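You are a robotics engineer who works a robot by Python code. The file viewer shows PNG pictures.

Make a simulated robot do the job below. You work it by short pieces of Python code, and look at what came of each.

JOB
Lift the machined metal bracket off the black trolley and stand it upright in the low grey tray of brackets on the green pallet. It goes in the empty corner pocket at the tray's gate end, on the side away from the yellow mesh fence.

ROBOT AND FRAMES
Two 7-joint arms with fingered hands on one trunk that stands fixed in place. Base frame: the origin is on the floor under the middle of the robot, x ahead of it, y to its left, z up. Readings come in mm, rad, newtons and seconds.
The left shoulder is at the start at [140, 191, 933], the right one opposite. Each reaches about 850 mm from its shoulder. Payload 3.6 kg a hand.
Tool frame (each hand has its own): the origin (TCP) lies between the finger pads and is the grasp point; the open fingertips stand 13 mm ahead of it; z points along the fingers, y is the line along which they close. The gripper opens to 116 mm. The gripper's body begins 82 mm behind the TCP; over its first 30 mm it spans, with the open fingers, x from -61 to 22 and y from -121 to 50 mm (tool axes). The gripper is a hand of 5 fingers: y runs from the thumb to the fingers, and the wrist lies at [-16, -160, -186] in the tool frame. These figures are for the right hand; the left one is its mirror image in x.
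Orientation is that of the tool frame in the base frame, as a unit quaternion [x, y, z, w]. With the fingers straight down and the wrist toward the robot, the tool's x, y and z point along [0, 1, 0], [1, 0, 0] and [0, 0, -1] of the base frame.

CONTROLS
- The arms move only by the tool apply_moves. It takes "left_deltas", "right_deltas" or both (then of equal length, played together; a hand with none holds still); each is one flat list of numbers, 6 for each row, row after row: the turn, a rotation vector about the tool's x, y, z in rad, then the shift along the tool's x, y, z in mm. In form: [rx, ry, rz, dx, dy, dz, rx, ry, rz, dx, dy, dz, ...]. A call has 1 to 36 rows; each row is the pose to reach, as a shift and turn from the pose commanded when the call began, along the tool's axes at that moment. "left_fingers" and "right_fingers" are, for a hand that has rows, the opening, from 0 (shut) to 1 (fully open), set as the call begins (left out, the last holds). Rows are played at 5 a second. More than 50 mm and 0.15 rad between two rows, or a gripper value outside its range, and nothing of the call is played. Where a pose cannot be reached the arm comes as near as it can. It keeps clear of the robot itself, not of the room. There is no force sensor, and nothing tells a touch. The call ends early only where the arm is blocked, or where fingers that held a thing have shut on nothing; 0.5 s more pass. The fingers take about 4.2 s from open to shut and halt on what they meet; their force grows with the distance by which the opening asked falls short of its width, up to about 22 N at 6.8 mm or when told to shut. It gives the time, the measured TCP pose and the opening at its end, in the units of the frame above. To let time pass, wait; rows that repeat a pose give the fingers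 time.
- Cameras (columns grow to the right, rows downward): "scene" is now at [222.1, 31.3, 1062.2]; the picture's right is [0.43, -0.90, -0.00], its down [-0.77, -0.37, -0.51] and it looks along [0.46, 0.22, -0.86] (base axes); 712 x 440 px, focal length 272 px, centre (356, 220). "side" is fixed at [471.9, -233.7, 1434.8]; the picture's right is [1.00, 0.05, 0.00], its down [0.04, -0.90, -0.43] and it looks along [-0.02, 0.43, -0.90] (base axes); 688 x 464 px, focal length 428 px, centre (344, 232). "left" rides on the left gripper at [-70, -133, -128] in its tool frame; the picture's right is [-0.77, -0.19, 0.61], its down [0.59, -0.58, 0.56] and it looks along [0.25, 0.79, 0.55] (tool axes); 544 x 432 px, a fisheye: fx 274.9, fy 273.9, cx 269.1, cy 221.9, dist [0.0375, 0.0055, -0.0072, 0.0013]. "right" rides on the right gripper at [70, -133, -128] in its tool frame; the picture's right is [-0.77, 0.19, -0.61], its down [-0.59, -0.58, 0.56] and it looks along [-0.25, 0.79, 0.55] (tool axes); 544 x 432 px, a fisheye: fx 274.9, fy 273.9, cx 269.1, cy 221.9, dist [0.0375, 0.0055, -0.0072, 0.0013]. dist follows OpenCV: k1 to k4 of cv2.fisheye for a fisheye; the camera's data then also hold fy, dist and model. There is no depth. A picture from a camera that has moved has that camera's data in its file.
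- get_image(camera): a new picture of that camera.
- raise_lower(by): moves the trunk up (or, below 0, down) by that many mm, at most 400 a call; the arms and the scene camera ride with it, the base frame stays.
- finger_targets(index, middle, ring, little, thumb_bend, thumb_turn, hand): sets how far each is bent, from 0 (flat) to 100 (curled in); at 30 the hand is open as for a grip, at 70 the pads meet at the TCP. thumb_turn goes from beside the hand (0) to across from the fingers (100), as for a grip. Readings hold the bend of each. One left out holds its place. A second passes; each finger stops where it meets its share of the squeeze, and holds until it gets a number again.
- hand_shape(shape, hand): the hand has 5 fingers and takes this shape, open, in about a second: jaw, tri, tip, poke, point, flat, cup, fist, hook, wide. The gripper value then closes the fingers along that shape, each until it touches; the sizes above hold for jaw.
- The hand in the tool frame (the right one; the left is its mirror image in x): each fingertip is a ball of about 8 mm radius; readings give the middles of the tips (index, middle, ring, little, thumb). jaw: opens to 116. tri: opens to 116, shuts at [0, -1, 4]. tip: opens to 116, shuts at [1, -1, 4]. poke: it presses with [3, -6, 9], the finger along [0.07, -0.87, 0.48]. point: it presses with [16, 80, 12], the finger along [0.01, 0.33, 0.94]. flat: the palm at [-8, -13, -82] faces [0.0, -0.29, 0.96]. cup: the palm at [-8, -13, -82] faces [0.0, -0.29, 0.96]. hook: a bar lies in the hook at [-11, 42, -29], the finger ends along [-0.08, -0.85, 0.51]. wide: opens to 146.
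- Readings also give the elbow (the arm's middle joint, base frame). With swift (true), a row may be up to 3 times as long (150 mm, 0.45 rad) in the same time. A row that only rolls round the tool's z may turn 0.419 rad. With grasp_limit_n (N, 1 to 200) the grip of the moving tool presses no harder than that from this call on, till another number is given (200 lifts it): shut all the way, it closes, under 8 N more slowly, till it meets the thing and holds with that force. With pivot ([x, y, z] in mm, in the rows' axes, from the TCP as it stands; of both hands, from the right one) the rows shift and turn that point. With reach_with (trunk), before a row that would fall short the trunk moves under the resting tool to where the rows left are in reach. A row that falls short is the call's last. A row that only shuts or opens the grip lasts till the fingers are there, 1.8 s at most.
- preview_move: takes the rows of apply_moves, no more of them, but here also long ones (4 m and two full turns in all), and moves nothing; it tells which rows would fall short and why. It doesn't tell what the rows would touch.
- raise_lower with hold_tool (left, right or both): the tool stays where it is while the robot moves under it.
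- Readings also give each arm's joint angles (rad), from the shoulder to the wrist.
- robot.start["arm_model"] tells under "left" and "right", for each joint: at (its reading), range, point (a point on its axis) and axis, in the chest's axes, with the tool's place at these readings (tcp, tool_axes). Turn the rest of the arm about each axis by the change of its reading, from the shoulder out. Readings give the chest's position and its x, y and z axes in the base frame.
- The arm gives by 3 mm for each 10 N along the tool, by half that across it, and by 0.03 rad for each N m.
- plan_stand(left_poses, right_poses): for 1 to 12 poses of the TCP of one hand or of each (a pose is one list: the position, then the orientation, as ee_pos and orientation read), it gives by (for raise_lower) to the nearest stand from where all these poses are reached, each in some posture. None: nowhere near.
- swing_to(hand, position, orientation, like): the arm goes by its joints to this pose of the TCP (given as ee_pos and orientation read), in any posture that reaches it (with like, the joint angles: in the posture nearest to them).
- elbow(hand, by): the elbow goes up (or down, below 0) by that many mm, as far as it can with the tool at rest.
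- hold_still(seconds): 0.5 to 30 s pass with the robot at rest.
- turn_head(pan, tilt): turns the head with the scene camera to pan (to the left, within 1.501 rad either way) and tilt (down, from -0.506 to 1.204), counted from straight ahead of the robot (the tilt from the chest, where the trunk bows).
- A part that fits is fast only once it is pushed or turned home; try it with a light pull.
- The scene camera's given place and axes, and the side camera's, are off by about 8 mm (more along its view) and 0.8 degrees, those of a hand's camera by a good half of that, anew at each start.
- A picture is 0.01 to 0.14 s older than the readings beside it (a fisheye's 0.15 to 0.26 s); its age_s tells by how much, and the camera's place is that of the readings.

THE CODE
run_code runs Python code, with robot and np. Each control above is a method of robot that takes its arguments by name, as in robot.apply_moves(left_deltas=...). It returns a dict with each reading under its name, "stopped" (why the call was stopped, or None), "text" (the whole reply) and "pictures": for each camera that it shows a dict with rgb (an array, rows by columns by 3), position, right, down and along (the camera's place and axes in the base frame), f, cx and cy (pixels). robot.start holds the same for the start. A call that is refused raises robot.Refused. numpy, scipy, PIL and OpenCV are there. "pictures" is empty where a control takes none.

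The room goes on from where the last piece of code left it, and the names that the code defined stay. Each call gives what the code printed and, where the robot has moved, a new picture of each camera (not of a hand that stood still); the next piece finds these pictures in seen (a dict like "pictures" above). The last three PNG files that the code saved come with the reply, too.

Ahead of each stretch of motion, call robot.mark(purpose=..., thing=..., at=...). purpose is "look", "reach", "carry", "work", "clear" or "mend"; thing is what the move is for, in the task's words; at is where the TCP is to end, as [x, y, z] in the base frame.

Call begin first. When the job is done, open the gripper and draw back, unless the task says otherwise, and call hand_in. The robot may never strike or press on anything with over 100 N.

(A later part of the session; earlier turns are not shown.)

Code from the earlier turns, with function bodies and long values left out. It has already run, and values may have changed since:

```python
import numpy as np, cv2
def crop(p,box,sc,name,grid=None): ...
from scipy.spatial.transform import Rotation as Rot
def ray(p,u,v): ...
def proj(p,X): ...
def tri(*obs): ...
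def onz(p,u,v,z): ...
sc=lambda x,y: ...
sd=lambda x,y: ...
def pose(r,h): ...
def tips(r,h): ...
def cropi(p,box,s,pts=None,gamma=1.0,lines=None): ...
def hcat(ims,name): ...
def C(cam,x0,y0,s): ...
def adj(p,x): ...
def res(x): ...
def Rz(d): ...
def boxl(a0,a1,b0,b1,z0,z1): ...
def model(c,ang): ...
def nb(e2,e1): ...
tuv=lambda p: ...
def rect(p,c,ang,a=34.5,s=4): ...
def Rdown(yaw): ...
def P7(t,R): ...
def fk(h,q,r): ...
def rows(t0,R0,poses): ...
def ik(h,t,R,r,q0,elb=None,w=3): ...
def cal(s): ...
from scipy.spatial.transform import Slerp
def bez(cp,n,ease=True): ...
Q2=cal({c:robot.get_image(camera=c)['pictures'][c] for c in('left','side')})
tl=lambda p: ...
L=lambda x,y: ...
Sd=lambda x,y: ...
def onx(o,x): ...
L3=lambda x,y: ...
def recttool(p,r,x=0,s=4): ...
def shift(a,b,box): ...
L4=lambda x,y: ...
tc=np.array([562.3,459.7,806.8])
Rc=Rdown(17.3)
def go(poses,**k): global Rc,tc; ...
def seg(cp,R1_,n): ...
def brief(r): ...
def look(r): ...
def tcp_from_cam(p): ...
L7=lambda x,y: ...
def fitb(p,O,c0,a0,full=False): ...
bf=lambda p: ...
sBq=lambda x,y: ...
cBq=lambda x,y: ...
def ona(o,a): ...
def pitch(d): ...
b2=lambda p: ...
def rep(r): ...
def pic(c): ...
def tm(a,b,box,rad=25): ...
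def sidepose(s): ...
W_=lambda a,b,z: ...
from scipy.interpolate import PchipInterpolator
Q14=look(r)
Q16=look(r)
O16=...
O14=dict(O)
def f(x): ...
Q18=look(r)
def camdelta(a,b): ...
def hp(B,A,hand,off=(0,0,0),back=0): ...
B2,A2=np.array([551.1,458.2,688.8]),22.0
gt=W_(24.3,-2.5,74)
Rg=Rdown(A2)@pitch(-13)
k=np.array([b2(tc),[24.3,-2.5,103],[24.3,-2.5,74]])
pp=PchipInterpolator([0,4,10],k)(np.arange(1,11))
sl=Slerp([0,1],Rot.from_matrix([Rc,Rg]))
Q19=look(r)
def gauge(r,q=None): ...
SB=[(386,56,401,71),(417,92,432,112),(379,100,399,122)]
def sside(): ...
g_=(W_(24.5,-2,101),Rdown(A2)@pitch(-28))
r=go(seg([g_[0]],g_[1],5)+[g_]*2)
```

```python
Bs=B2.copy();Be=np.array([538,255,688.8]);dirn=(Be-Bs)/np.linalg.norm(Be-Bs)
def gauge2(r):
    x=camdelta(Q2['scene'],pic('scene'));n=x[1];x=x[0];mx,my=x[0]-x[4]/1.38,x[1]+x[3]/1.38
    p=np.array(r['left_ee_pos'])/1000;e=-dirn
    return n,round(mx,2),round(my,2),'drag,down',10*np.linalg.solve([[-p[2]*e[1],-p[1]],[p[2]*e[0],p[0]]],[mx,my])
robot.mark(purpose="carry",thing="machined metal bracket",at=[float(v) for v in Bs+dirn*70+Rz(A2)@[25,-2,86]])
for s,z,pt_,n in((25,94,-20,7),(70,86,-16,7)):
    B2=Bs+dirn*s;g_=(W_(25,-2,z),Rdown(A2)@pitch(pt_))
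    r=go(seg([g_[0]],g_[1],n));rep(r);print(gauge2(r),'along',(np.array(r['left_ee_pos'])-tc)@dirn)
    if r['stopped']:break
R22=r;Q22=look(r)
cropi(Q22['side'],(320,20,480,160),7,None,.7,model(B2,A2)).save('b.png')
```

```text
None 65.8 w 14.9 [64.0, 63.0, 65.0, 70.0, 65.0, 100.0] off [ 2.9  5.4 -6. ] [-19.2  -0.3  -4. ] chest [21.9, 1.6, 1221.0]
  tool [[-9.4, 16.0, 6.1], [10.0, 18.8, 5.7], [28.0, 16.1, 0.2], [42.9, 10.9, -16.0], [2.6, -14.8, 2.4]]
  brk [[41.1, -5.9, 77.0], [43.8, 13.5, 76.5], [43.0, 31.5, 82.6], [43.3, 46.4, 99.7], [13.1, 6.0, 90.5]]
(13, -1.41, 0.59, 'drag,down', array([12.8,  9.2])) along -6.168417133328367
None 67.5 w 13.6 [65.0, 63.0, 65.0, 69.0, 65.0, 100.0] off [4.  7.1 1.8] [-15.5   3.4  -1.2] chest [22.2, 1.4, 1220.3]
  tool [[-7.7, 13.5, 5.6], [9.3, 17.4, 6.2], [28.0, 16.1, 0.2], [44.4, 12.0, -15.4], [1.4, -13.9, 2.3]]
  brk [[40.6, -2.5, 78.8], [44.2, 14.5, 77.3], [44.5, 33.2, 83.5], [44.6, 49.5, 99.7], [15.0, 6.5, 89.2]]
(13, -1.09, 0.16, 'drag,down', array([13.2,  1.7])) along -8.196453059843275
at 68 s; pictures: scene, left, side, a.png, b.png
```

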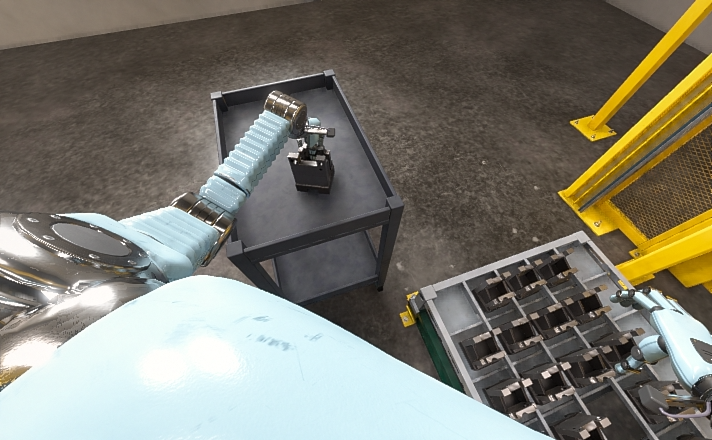

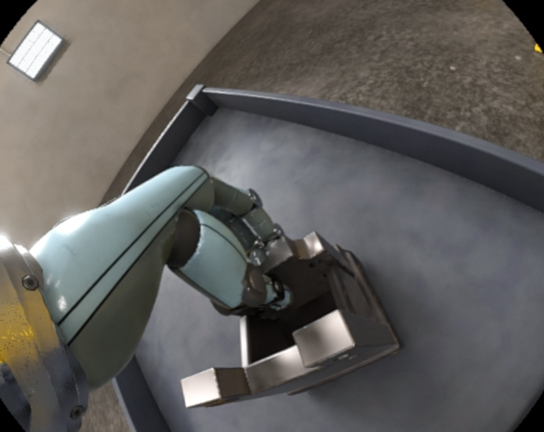

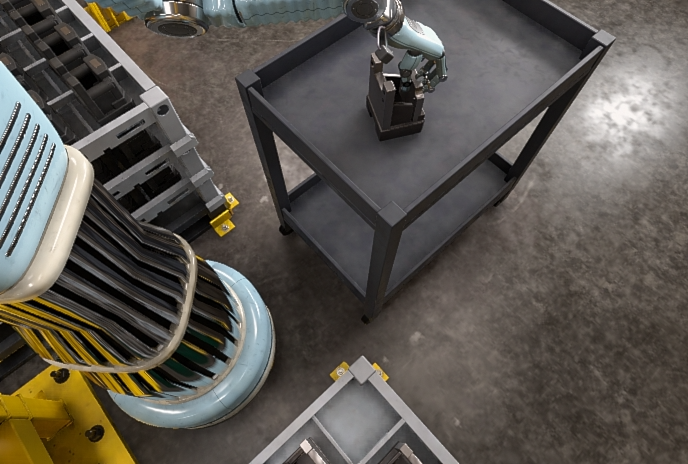

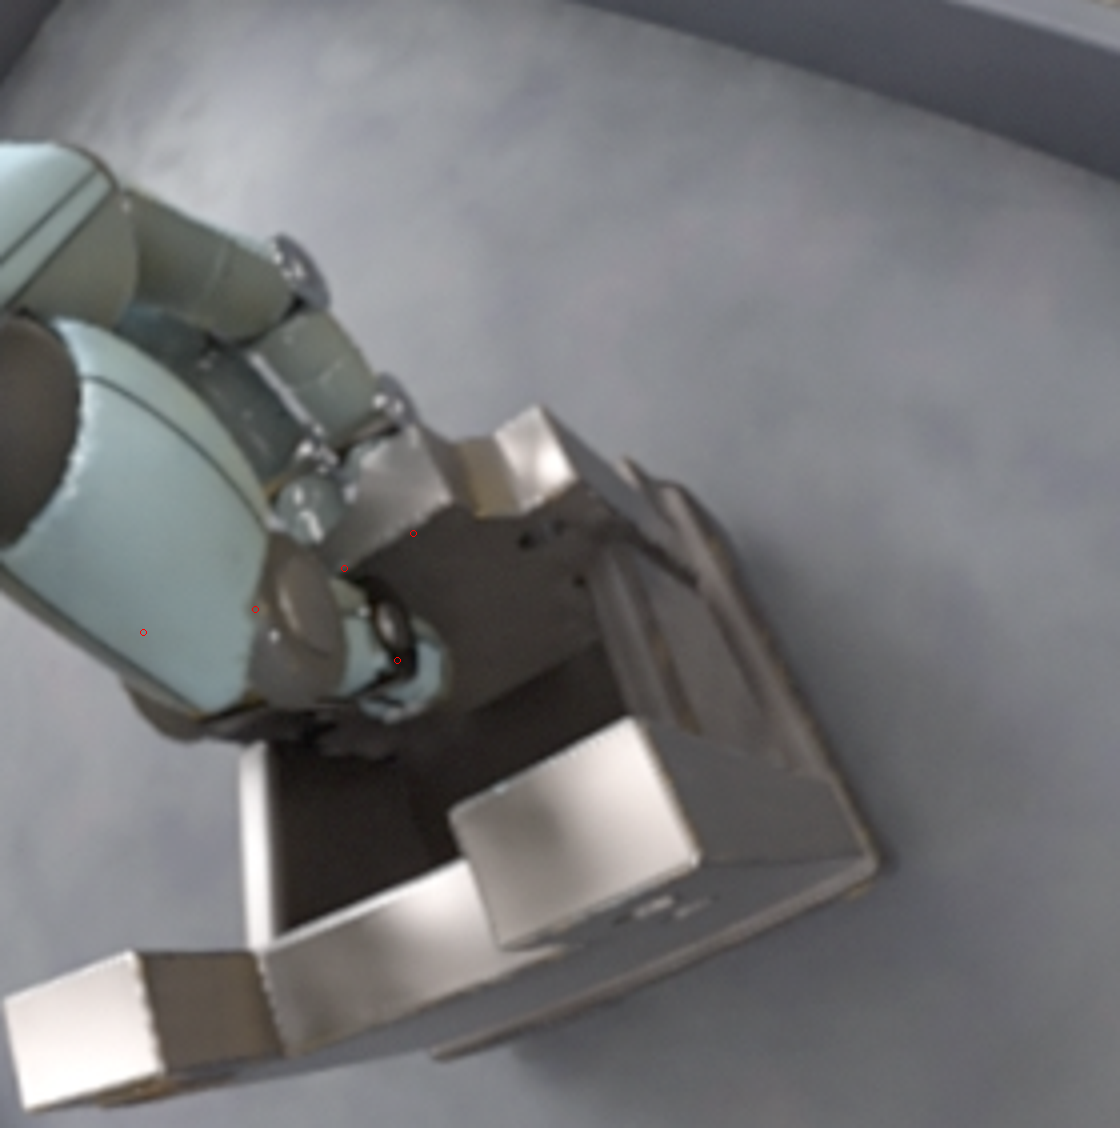

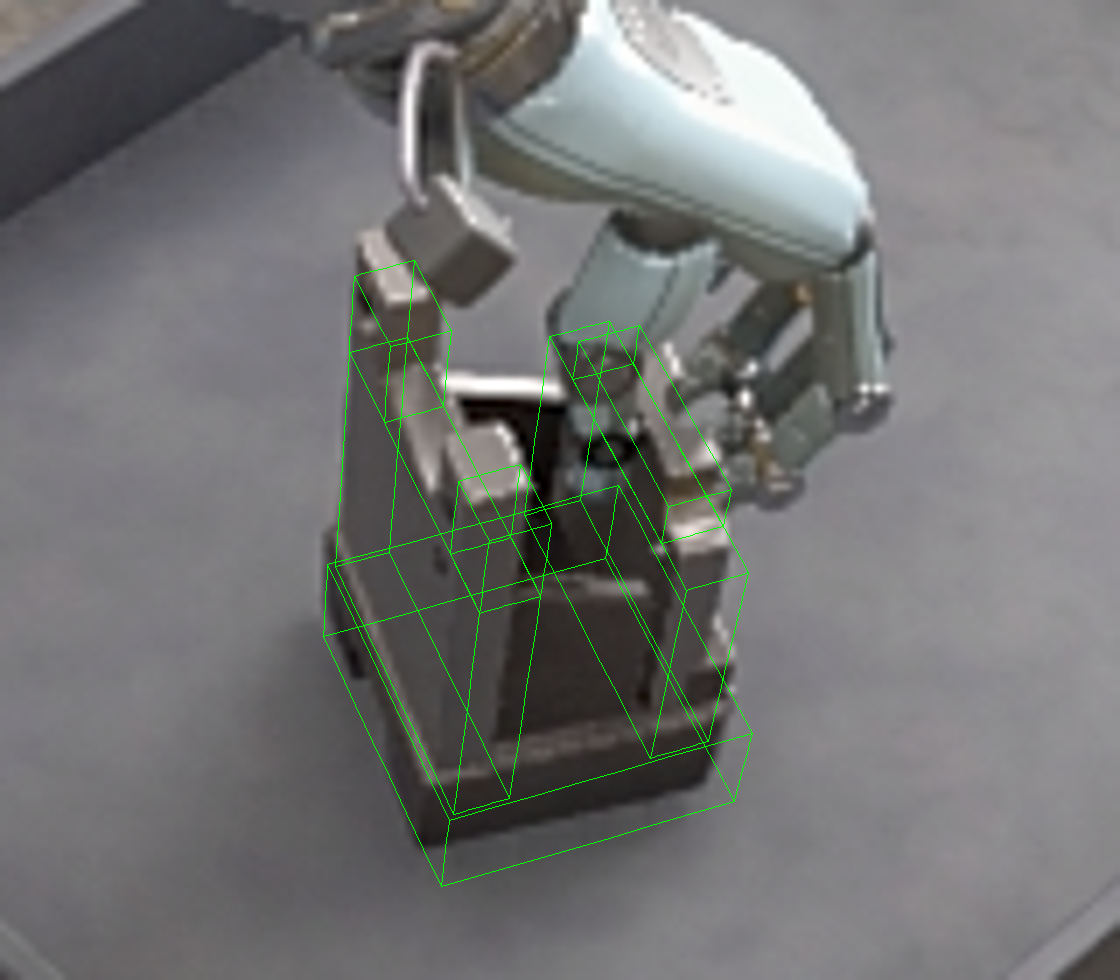

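```python
robot.mark(purpose="carry",thing="machined metal bracket",at=[float(v) for v in Bs+dirn*165+Rz(A2)@[25,-2,88]])
for s,z,pt_,n in((120,77,-16,7),(165,96,-22,7)):
    B2=Bs+dirn*s;g_=(W_(25,-2,z),Rdown(A2)@pitch(pt_))
    mid=tc+dirn*10;mid[2]=g_[0][2]
    r=go(seg([mid,g_[0]],g_[1],n)+[g_]);rep(r);print(gauge2(r),'along',(np.array(r['left_ee_pos'])-tc)@dirn)
    if r['stopped']:break
R23=r;Q23=look(r)
cropi(Q23['side'],(320,50,480,190),7,None,.7).save('b.png')
```

```text
None 69.2 w 13.9 [67.0, 64.0, 65.0, 69.0, 65.0, 100.0] off [7.9 7.5 9.1] [-29.    5.6   1.8] chest [20.8, -0.1, 1220.7]
  tool [[-8.4, 13.6, 4.6], [9.9, 15.5, 4.9], [28.0, 16.1, -0.8], [43.8, 13.2, -16.5], [2.4, -15.0, 2.5]]
  brk [[44.9, -2.9, 78.2], [46.7, 15.4, 77.6], [48.8, 33.5, 83.0], [49.9, 49.2, 99.0], [17.7, 8.0, 87.4]]
(12, -0.59, -0.73, 'drag,down', array([ 14.1, -14. ])) along -10.20896586822847
None 70.9 w 15.8 [65.0, 63.0, 65.0, 70.0, 65.0, 100.0] off [ 1.6  3.8 -8.6] [-31.    0.8  -6.5] chest [23.0, 1.5, 1221.8]
  tool [[-8.0, 16.5, 5.7], [8.5, 18.4, 5.4], [28.2, 16.0, -0.7], [44.3, 12.0, -15.8], [0.1, -15.5, 3.7]]
  brk [[40.2, -6.1, 76.3], [42.0, 10.4, 76.0], [41.7, 30.1, 82.6], [43.1, 46.2, 98.2], [10.8, 1.8, 89.3]]
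(12, -1.19, 1.37, 'drag,down', array([ 6. , 23.7])) along -4.144352823385365
at 71 s; pictures: scene, left, side, a.png, b.png
```

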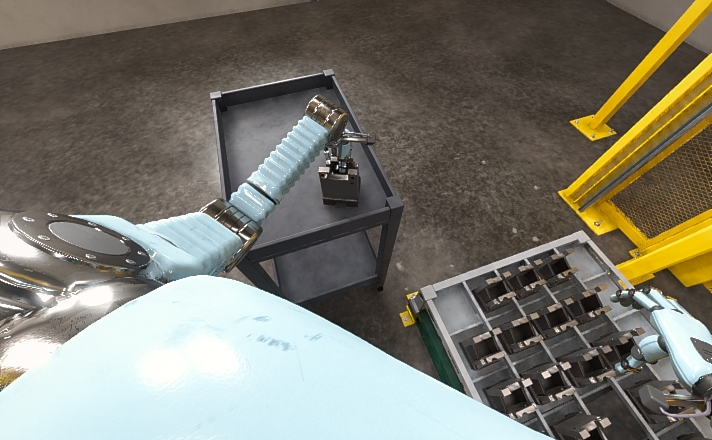

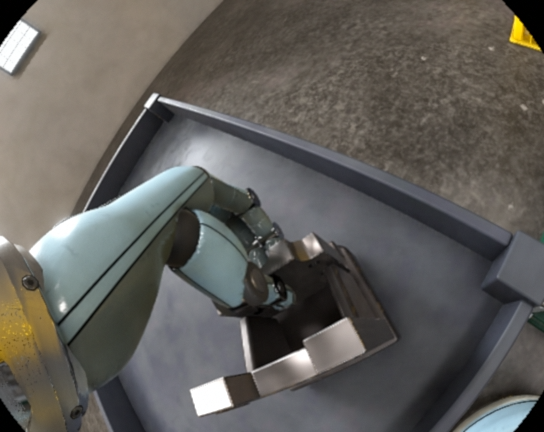

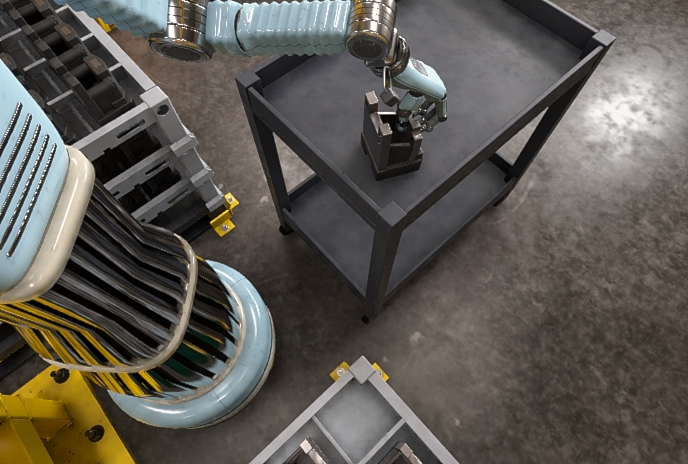

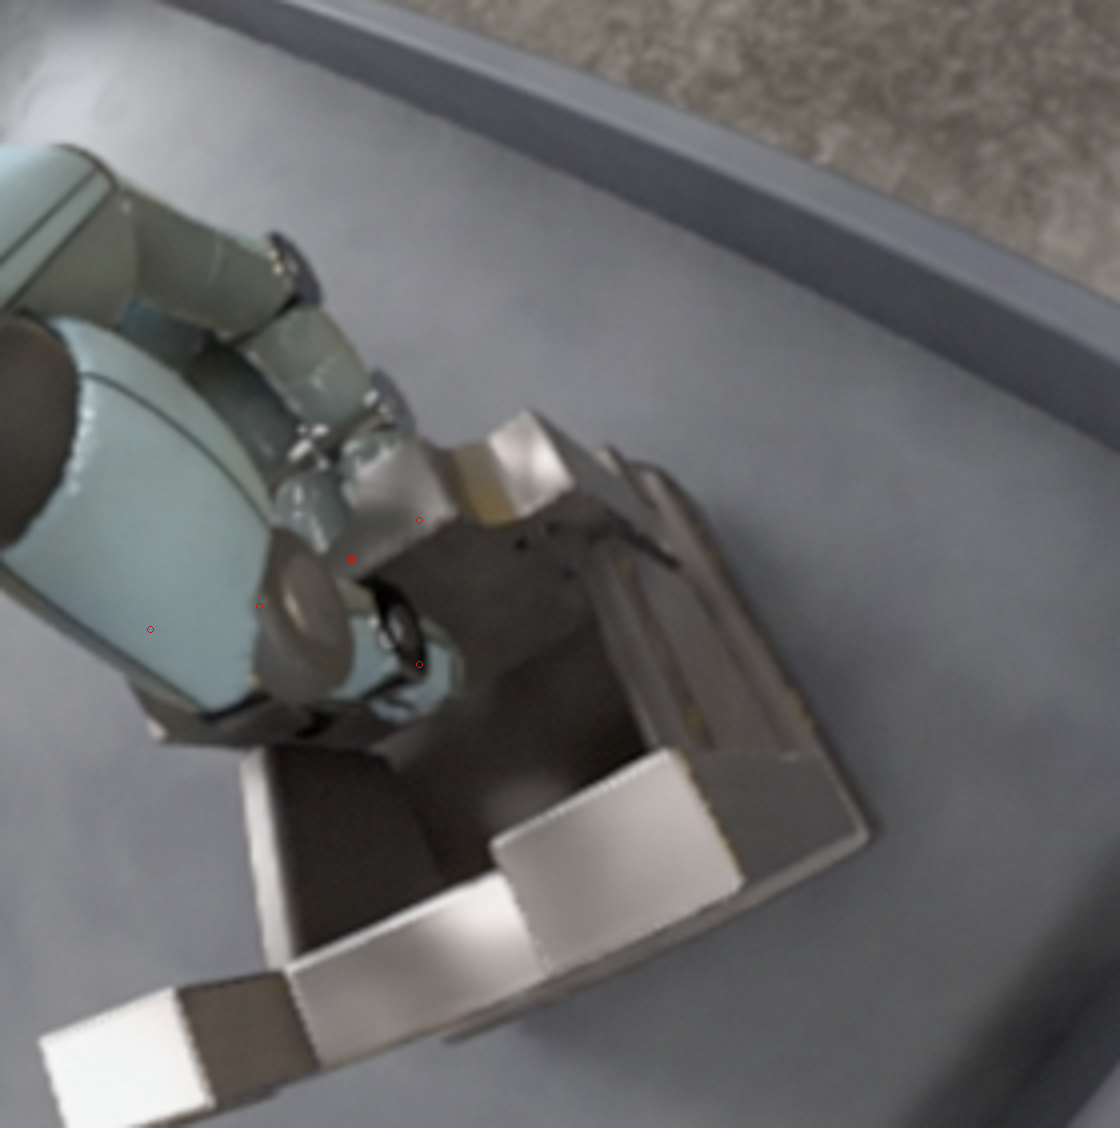

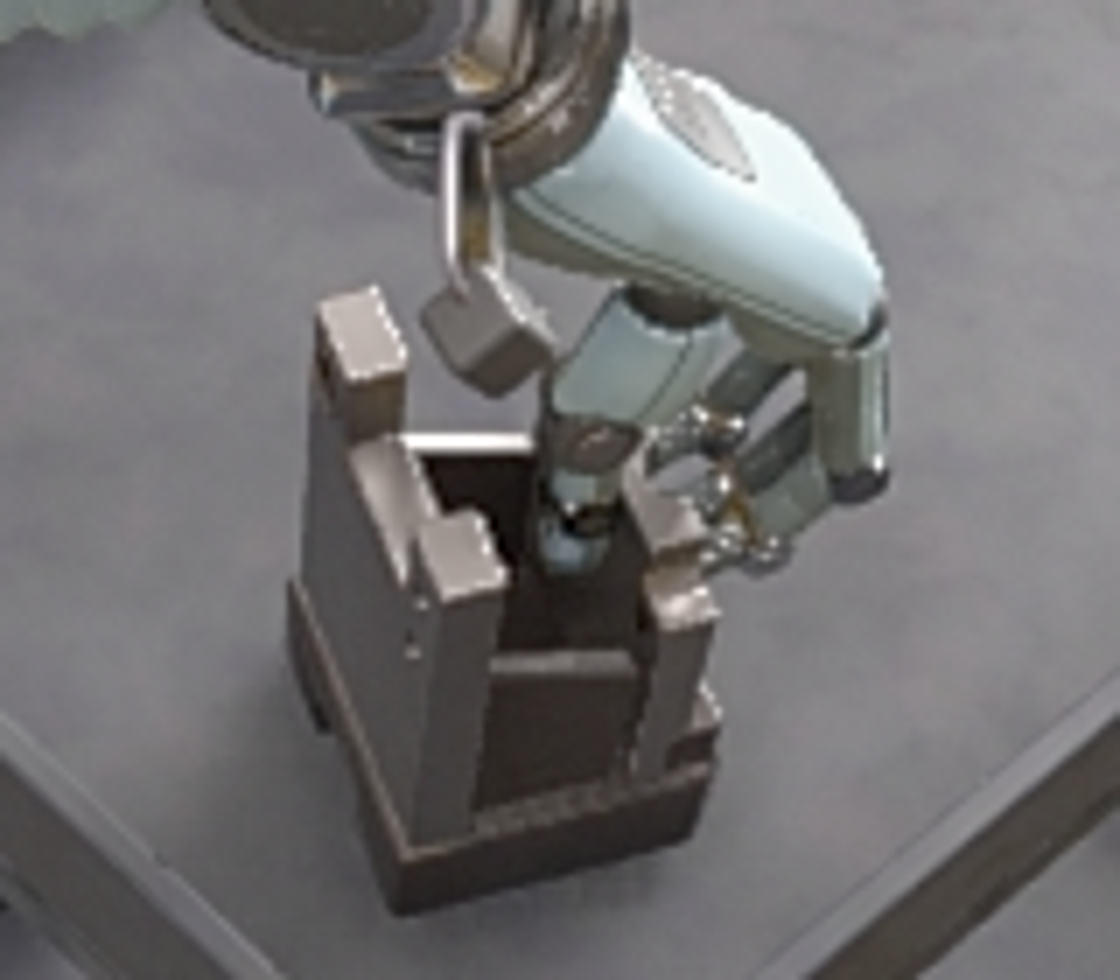

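```python
O21={'e2on':L7(826,850),'e2of':L7(663,957),'e2in':L7(750,728),'p2no':L7(437,420),'e1in':L7(279,993),'p2ni':L7(482,500),'p2s':L7(542,386),'p2si':L7(595,459),'btnl':L7(884,772)}
O23={'e2on':L7(745,884),'e2of':L7(549,972),'e2in':L7(676,748),'p2no':L7(418,437),'e1in':L7(175,990),'p2ni':L7(457,515),'p2s':L7(529,411),'p2si':L7(573,482),'btnl':L7(870,836),'btfl':L7(442,1040)}
c,R,a,tilt,e=fitb(Q23['left'],O23,B2,A2,True);print('now',c,a,tilt,e,B2)
c,R,a,tilt,e=fitb(Q16['left'],O16,np.array([551.5,458.5,688.8]),22,True)
c2,R2_,*_=fitb(Q14['left'],O14,np.array([554.9,459.1,688.8]),21,True)
def inb(p,c,R): 
    q=dict(p);q['position']=R.T@(p['position']-c)
    for k in('right','down','along'):q[k]=R.T@p[k]
    return q
l16=inb(Q16['left'],c,R);s16=inb(Q16['side'],np.array([551.5,458.5,688.8]),Rz(21.6))
def line3(o1,o2,aa):
    pl=[]
    for p,u1,u2 in(o1,o2):
        o_,d1=ray(p,*u1);_,d2=ray(p,*u2);n=np.cross(d1,d2);pl.append((n,n@o_))
    return [np.linalg.solve([pl[0][0],pl[1][0],[1,0,0]],[pl[0][1],pl[1][1],x]) for x in aa]
S7=lambda x,y:(320+x/7,y/7)
print('far web inner',line3((l16,L7(287,752),L7(302,912)),(s16,S7(480,394),S7(570,399)),(-29,0,19)))
print('near web outer',line3((l16,L7(622,520),L7(668,592)),(s16,S7(562,583),S7(672,587)),(-29,0,19)))
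print('near web inner',line3((l16,L7(590,530),L7(632,612)),(s16,S7(562,562),S7(668,565)),(-29,0,19)))
tr,Rr=pose(R23,'right')
CA={'left':([-38,37,119],28,0),'right':([26.5,-28,93],-18,0)};CB={'left':([26.5,25,101],18,0),'right':([-38,-38,119],-30,0)}
for nm,G_ in(('A',CA),('B',CB)):
  GR=G_
  for B,A in(([538,295,688.8],22),([528,255,688.8],22)):
    lp=[hp(B,A,'left',(0,0,dz)) for dz in(60,0,0,0,0,90)]
    rp=[(np.array([500,-100,900.]),Rdown(15)),hp(B,A,'right',(0,-100,70))]+[hp(B,A,'right',(0,0,0),bk) for bk in(60,30,0)]+[hp(B,A,'right',(0,0,90))]
    try: print(nm,B,robot.preview_move(left_deltas=rows(tc,Rc,lp),right_deltas=rows(tr,Rr,rp))['text'][:700])
    except Exception as ex: print(ex)
    for h,q0 in(('left',R23['left_joint angles']),('right',[.6,0,-.6,1.2,0,-.8,.5])):
        q,e,pp=ik(h,*hp(B,A,h),R23,np.array(q0),w=.5);print('   ',h,q.round(2).tolist(),round(e,1),pp[3],pp[5])
```

```text
now [536.1 299.3 688.9] 20.238434617325833 [-0.2  0.2] 0.9295745028282454 [540.5 293.5 688.8]
far web inner [array([-29. ,  42.4,  89.5]), array([ 0. , 41. , 80.3]), array([19. , 40. , 74.2])]
near web outer [array([-29. , -44.4,  96.5]), array([  0. , -42.5,  83.8]), array([ 19. , -41.2,  75.5])]
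near web inner [array([-29. , -36.9,  97.3]), array([  0. , -36.4,  86.4]), array([ 19. , -36.1,  79.2])]
A [538, 295, 688.8] every row is in reach
left fingertips at the last pose, as now bent (base frame): [[508.0, 312.0, 897.0], [504.0, 327.0, 889.0], [495.0, 344.0, 884.0], [483.0, 362.0, 891.0], [475.0, 308.0, 895.0]]
right fingertips at the last pose, as now bent (base frame): [[629.0, 313.0, 870.0], [636.0, 296.0, 864.0], [643.0, 279.0, 863.0], [651.0, 259.0, 877.0], [509.0, 255.0, 868.0]]
    left [-0.11, 0.41, 0.17, 1.9, 0.51, -0.83, 0.53] 0.0 [ 15.6 322.4 935.5] [302.4 349.5 964.7]
    right [0.89, -0.32, -0.51, 0.65, 0.01, -0.55, 0.68] 0.0 [ 251.1  -44.3 1025.9] [452.  151.3 954. ]
A [528, 255, 688.8] every row is in reach
left fingertips at the last pose, as now bent (base frame): [[498.0, 272.0, 897.0], [494.0, 287.0, 889.0], [485.0, 304.0, 884.0], [473.0, 322.0, 891.0], [465.0, 267.0, 895.0]]
right fingertips at the last pose, as now bent (base frame): [[619.0, 273.0, 870.0], [626.0, 256.0, 864.0], [633.0, 239.0, 863.0], [641.0, 219.0, 877.0], [499.0, 215.0, 868.0]]
    left [-0.14, 0.34, 0.1, 1.98, 0.38, -0.85, 0.61] 0.0 [  5.3 301.2 928. ] [292.4 309.5 964.7]
    right [0.72, -0.21, -0.55, 0.96, 0.06, -0.68, 0.6] 0.0 [231.8 -85.  987. ] [442.  111.3 954. ]
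B [538, 295, 688.8] every row is in reach
left fingertips at the last pose, as now bent (base frame): [[572.0, 326.0, 877.0], [568.0, 341.0, 872.0], [558.0, 359.0, 871.0], [547.0, 376.0, 881.0], [539.0, 321.0, 877.0]]
right fingertips at the last pose, as now bent (base frame): [[573.0, 280.0, 898.0], [579.0, 264.0, 889.0], [586.0, 248.0, 884.0], [595.0, 226.0, 893.0], [453.0, 222.0, 895.0]]
    left [0.11, 0.44, 0.07, 1.68, 0.31, -0.87, 0.58] 0.0 [ 88.9 327.6 940. ] [377.5 335.9 962. ]
    right [0.54, -0.16, -0.57, 1.25, 0.2, -0.74, 0.59] 0.0 [ 195.8 -109.8  955.5] [408.7  86.2 961.1]
B [528, 255, 688.8] every row is in reach
left fingertips at the last pose, as now bent (base frame): [[562.0, 286.0, 877.0], [558.0, 301.0, 872.0], [549.0, 319.0, 871.0], [537.0, 336.0, 881.0], [529.0, 281.0, 877.0]]
right fingertips at the last pose, as now bent (base frame): [[563.0, 240.0, 898.0], [569.0, 224.0, 889.0], [576.0, 208.0, 884.0], [585.0, 186.0, 893.0], [443.0, 182.0, 895.0]]
    left [0.09, 0.37, 0.02, 1.77, 0.19, -0.91, 0.65] 0.0 [ 80.  307.5 930.1] [367.5 295.9 962. ]
    right [0.46, -0.06, -0.59, 1.41, 0.26, -0.79, 0.56] 0.0 [ 181.6 -144.1  940.7] [398.7  46.2 961.1]
at 71 s; pictures: scene, side
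```

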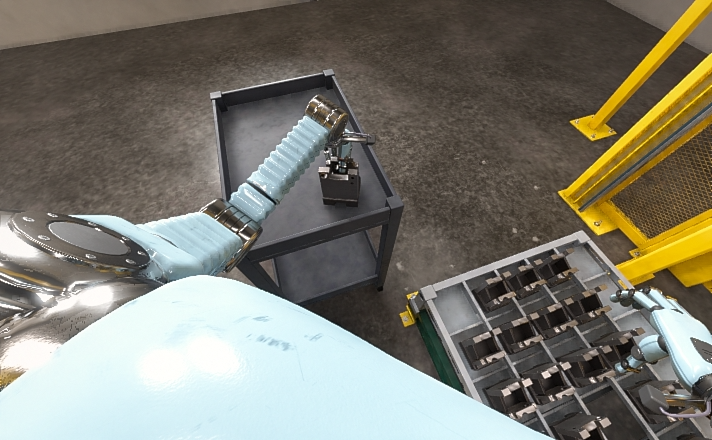

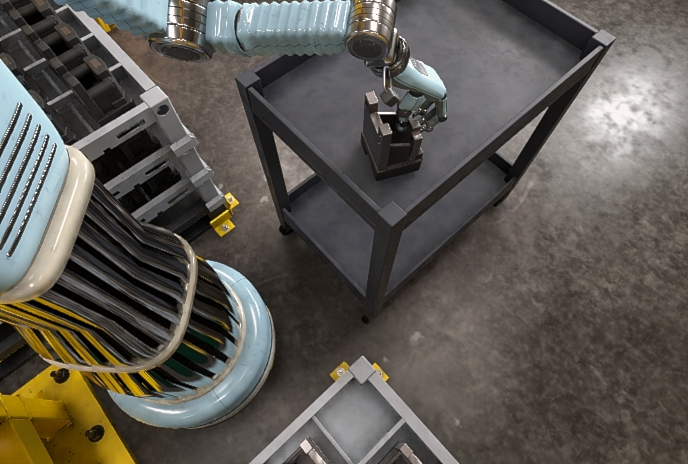

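```python
B2,A2=np.array([536.6,299.3,688.8]),20.2
GR={'left':([26.5,29,96],18,0),'right':([-38,-37,115],-30,0)}
CM={'left':(tc.copy(),Rc.copy()),'right':(np.array([393.0,-374.9,809.6]),Rdown(0))}
def go2(L_,R_,**k):
    a={}
    if L_: a['left_deltas']=rows(*CM['left'],L_)
    if R_: a['right_deltas']=rows(*CM['right'],R_)
    r=robot.apply_moves(**a,**k)
    if L_: CM['left']=L_[-1]
    if R_: CM['right']=R_[-1]
    return r
def seg2(h,cp,R1_,n,rs=1.):
    path,u=bez([CM[h][0]]+list(cp),n);sl=Slerp([0,1],Rot.from_matrix([CM[h][1],R1_]));return [(p,sl(min(a*rs,1)).as_matrix()) for p,a in zip(path,u)]
def rep2(r):
    print(r['stopped'],r['time'],'chest',r['chest position'])
    for h in('left','right'):
        t_,M_=pose(r,h)
        print(' ',h,'w',r[h+'_gripper_width'],'off',Rz(A2).T@(t_-CM[h][0]),Rot.from_matrix(CM[h][1].T@M_).as_rotvec()*1000,'elbow',r[h+'_elbow'],r[h+'_joint angles'])
        print('    tool y',[p[1] for p in r[h+'_fingertips']],'brk',b2(tips(r,h)).round(0).tolist())
def look2(r,c=None):
    q={k:pic(k) for k in('side','scene','left','right')}
    cropi(q['left'],(180,130,460,412),4,tips(r,'left'),.7).save('a.png')
    cropi(q['right'],(90,130,370,412),4,tips(r,'right'),.7).save('b.png')
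    u,v=proj(q['side'],(np.array(r['left_ee_pos'])-[30,30,0]) if c is None else c)[0].astype(int);u=int(u);v=int(min(v,394))
    print('side crop',u-80,v-70)
    cropi(q['side'],(u-80,v-70,u+80,v+70),7,np.vstack([tips(r,'left'),tips(r,'right')]),.7).save('c.png');return q
gl=hp(B2,A2,'left');pr=hp(B2,A2,'right',back=52)
Lp=seg2('left',[W_(27,5,97),gl[0]],gl[1],12,1.3);Lp+=[gl]*12
Rp=seg2('right',[[480,-200,870],pr[0]+Rz(A2)@[0,-70,45],pr[0]],pr[1],24,1.15)
robot.mark(purpose="reach",thing="machined metal bracket",at=[float(v) for v in pr[0]])
r=go2(Lp,Rp,left_fingers=0.32,right_fingers=0.34);rep2(r);R24=r;Q24=look2(r)
```

```text
None 76.1 chest [21.1, 0.0, 1221.5]
  left w 38.2 off [ 0.9 -1.2 -1.2] [-2.3 -0.7 -4.2] elbow [88.2, 331.7, 945.0] [0.115, 0.471, 0.07, 1.639, 0.377, -0.822, 0.536]
    tool y [26.8, 27.0, 27.2, 30.3, -28.1] brk [[54.0, 19.0, 93.0], [54.0, 35.0, 87.0], [54.0, 54.0, 86.0], [57.0, 74.0, 97.0], [-1.0, 27.0, 91.0]]
  right w 38.5 off [-0.4  0.2 -1.1] [ 0.3 -0.7 -2. ] elbow [246.4, -164.4, 976.6] [0.703, 0.068, -0.824, 1.414, 0.244, -0.82, 0.988]
    tool y [27.7, 27.9, 28.5, 31.2, -28.0] brk [[-11.0, -54.0, 159.0], [-10.0, -70.0, 150.0], [-10.0, -86.0, 146.0], [-7.0, -108.0, 152.0], [-66.0, -61.0, 156.0]]
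side crop 307 54
at 76 s; pictures: scene, right, left, side, a.png, b.png, c.png
```

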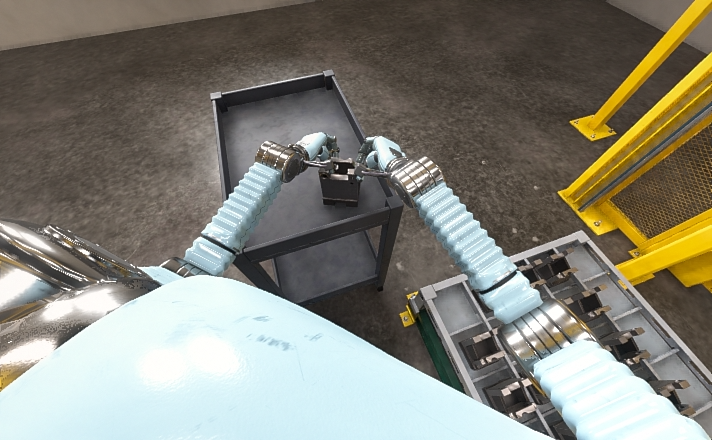

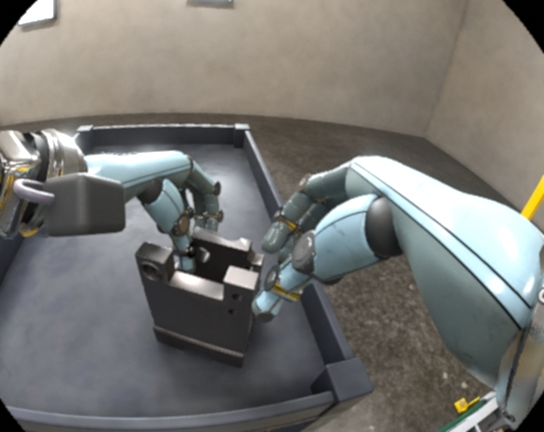

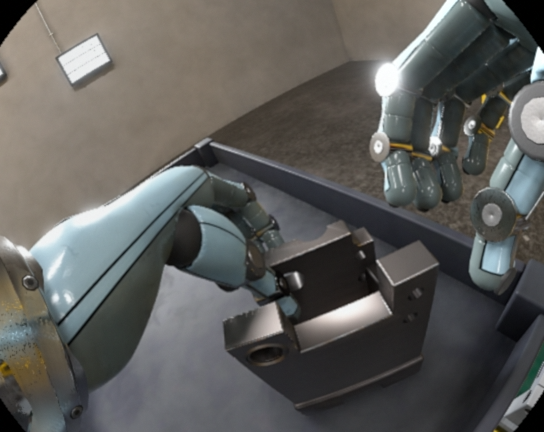

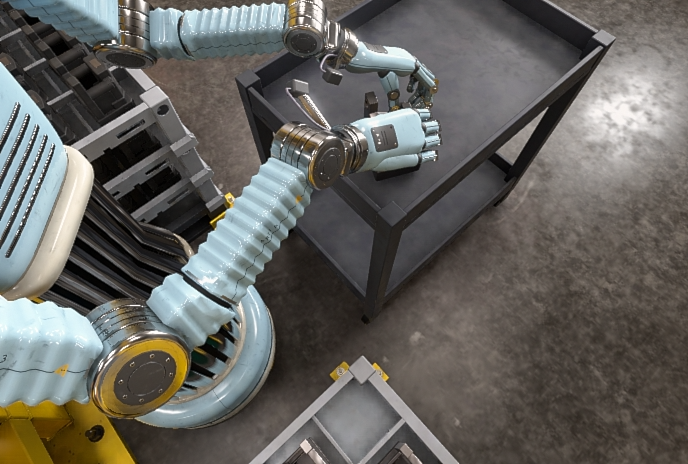

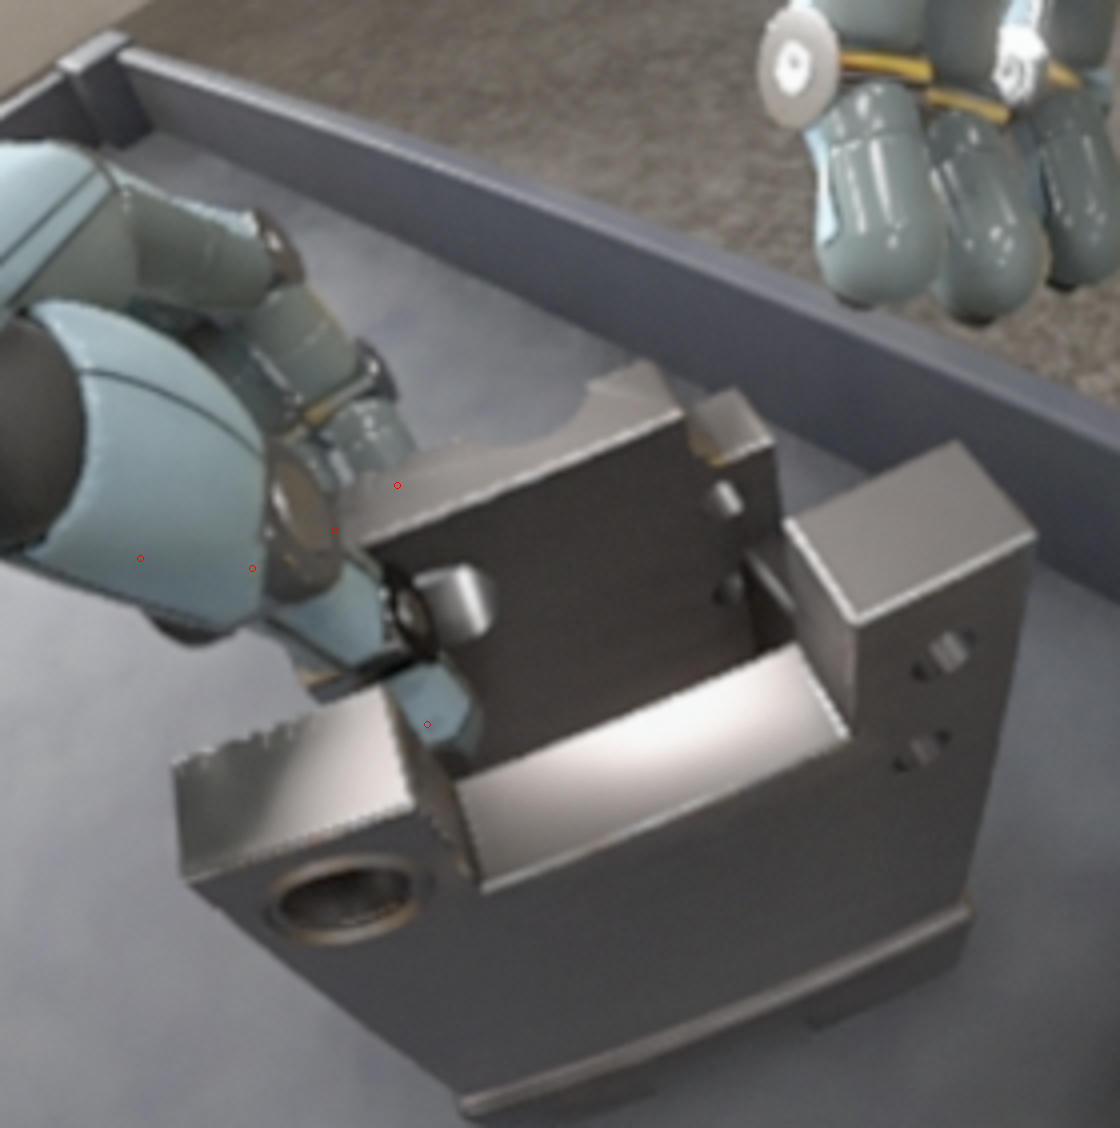

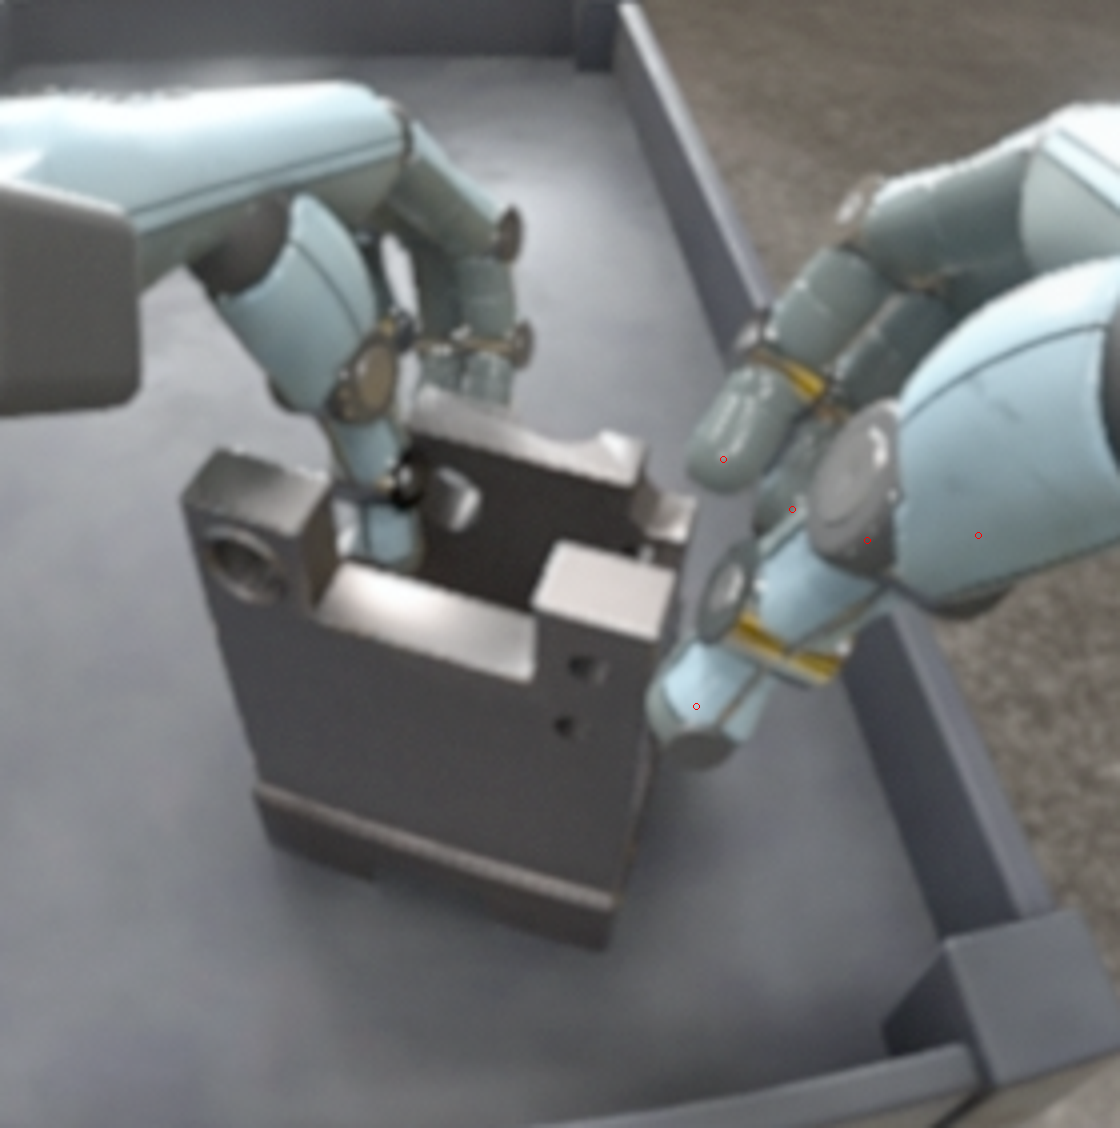

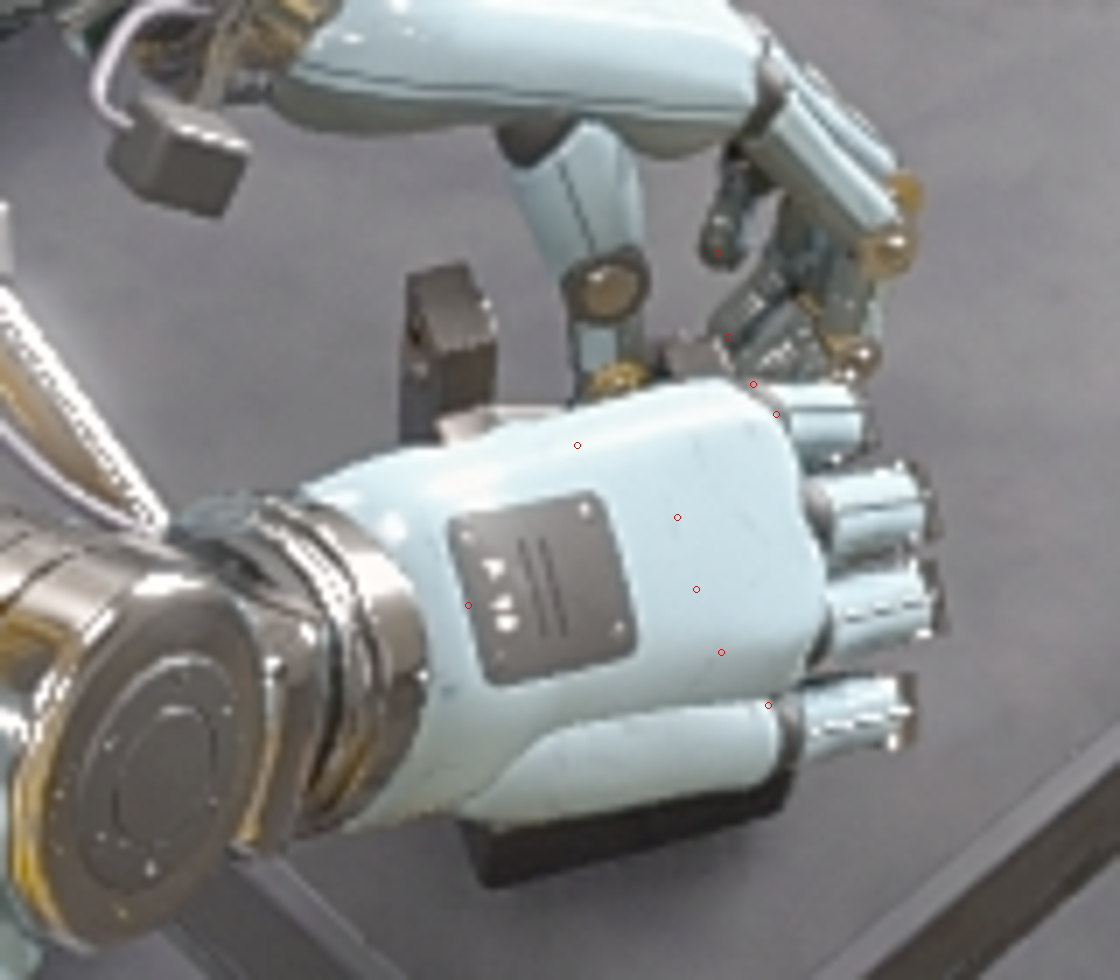

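```python
R7_=lambda x,y:(90+x/4,130+y/4)
OL={'e2on':L7(1038,535),'e2of':L7(857,622),'e2in':L7(956,441),'btnl':L7(972,908),'h1':L7(944,654),'h2':L7(921,752),'p2no':L7(650,359),'sad':L7(850,736),'ring':L7(345,899),'btfl':L7(460,1108),'e1in':L7(383,688),'p2ni':L7(685,412),'p2s':L7(736,388),'p2si':L7(775,440),'p2h':L7(721,500)}
OR={'e2on':R7_(657,639),'e2of':R7_(532,602),'e2in':R7_(677,572),'btnl':R7_(617,906),'bbnl':R7_(607,952),'h1':R7_(586,667),'h2':R7_(570,726),'p2no':R7_(643,440),'sad':R7_(531,682),'ring':R7_(247,565),'btfl':R7_(251,790),'e1in':R7_(329,473),'p2ni':R7_(636,487),'p2s':R7_(695,498),'p2si':R7_(686,542)}
for h,O_ in(('left',OL),('right',OR)):
    c,R,a,tilt,e=fitb(Q24[h],O_,B2,A2,True);print(h,b2(c),a,tilt,e,'ear2 ctr',b2(c+R@[-37.8,-38.6,130]),'p2',b2(c+R@[27.2,29,96]))
print('R idx by left cam+right cam',b2(tri((Q24['left'],)+L7(878,240),(Q24['right'],)+R7_(725,452))[0]),b2(tips(R24,'right')[0]))
print('R thumb',b2(tri((Q24['left'],494,272),(Q24['right'],)+R7_(698,712))[0]),b2(tips(R24,'right')[4]))
```

```text
left [-0.3 -0.7 -0.8] 20.323822200205385 [-0.1 -0. ] 1.2146173149525907 ear2 ctr [-37.9 -39.1 129.3] p2 [26.9 28.6 95.2]
right [-0.1 -2.  -0.3] 20.499465756591075 [-0.7 -0. ] 1.3858950487504558 ear2 ctr [-37.2 -39.2 130.3] p2 [27.3 28.3 95.3]
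R idx by left cam+right cam [ -7.5 -53.9 157.7] [-10.7 -54.  158.9]
R thumb [-66.7 -61.5 153.7] [-66.4 -61.2 155.6]
at 76 s; pictures: none, as the robot has not moved
```

```python
GR={'left':([26.5,29,96],18,0),'right':([-38.3,-38,116],-30,0)}
gl=hp(B2,A2,'left');gr=hp(B2,A2,'right')
robot.mark(purpose="reach",thing="machined metal bracket",at=[float(v) for v in gr[0]])
r=go2(None,seg2('right',[gr[0]],gr[1],6));rep2(r)
if r['stopped'] is None and np.linalg.norm(np.array(r['right_ee_pos'])-gr[0])<3.5:
    r=go2([gl]*11,[gr]*11,left_fingers=0.0,right_fingers=0.0);rep2(r)
R25=r;Q25=look2(r)
```

```text
None 77.6 chest [21.1, 0.0, 1221.5]
  left w 38.1 off [ 0.7 -1.1 -1.2] [-2.3 -0.7 -4.2] elbow [88.2, 331.7, 945.0] [0.115, 0.473, 0.07, 1.639, 0.377, -0.822, 0.534]
    tool y [26.8, 27.0, 27.2, 30.3, -27.3] brk [[54.0, 19.0, 93.0], [54.0, 35.0, 87.0], [54.0, 54.0, 86.0], [57.0, 74.0, 97.0], [-0.0, 27.0, 91.0]]
  right w 38.5 off [-0.8 -0.5  1. ] [ 0.3 -0.7 -2. ] elbow [233.9, -141.8, 971.4] [0.674, -0.021, -0.846, 1.244, 0.162, -0.695, 1.0]
    tool y [27.7, 27.9, 28.5, 31.2, -28.0] brk [[-11.0, -30.0, 117.0], [-11.0, -45.0, 108.0], [-11.0, -62.0, 104.0], [-8.0, -83.0, 110.0], [-67.0, -37.0, 114.0]]
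None 81.4 chest [21.1, 1.1, 1220.3]
  left w 11.9 off [ 1.6 -0.5 -2. ] [-5.1 -1.2 -3.8] elbow [88.2, 331.7, 945.0] [0.113, 0.473, 0.068, 1.635, 0.379, -0.817, 0.532]
    tool y [12.8, 12.8, 7.9, 10.3, -14.3] brk [[41.0, 20.0, 93.0], [41.0, 37.0, 88.0], [36.0, 56.0, 85.0], [38.0, 75.0, 97.0], [14.0, 28.0, 91.0]]
  right w 10.0 off [2.1 0.3 1.2] [-6.2  1.2 -0.8] elbow [231.7, -140.1, 971.9] [0.674, -0.024, -0.845, 1.241, 0.154, -0.689, 1.004]
    tool y [11.1, 12.3, 5.0, 8.2, -15.9] brk [[-25.0, -28.0, 118.0], [-24.0, -45.0, 109.0], [-31.0, -62.0, 103.0], [-28.0, -84.0, 110.0], [-52.0, -36.0, 115.0]]
side crop 307 54
at 81 s; pictures: scene, right, left, side, a.png, b.png, c.png
```

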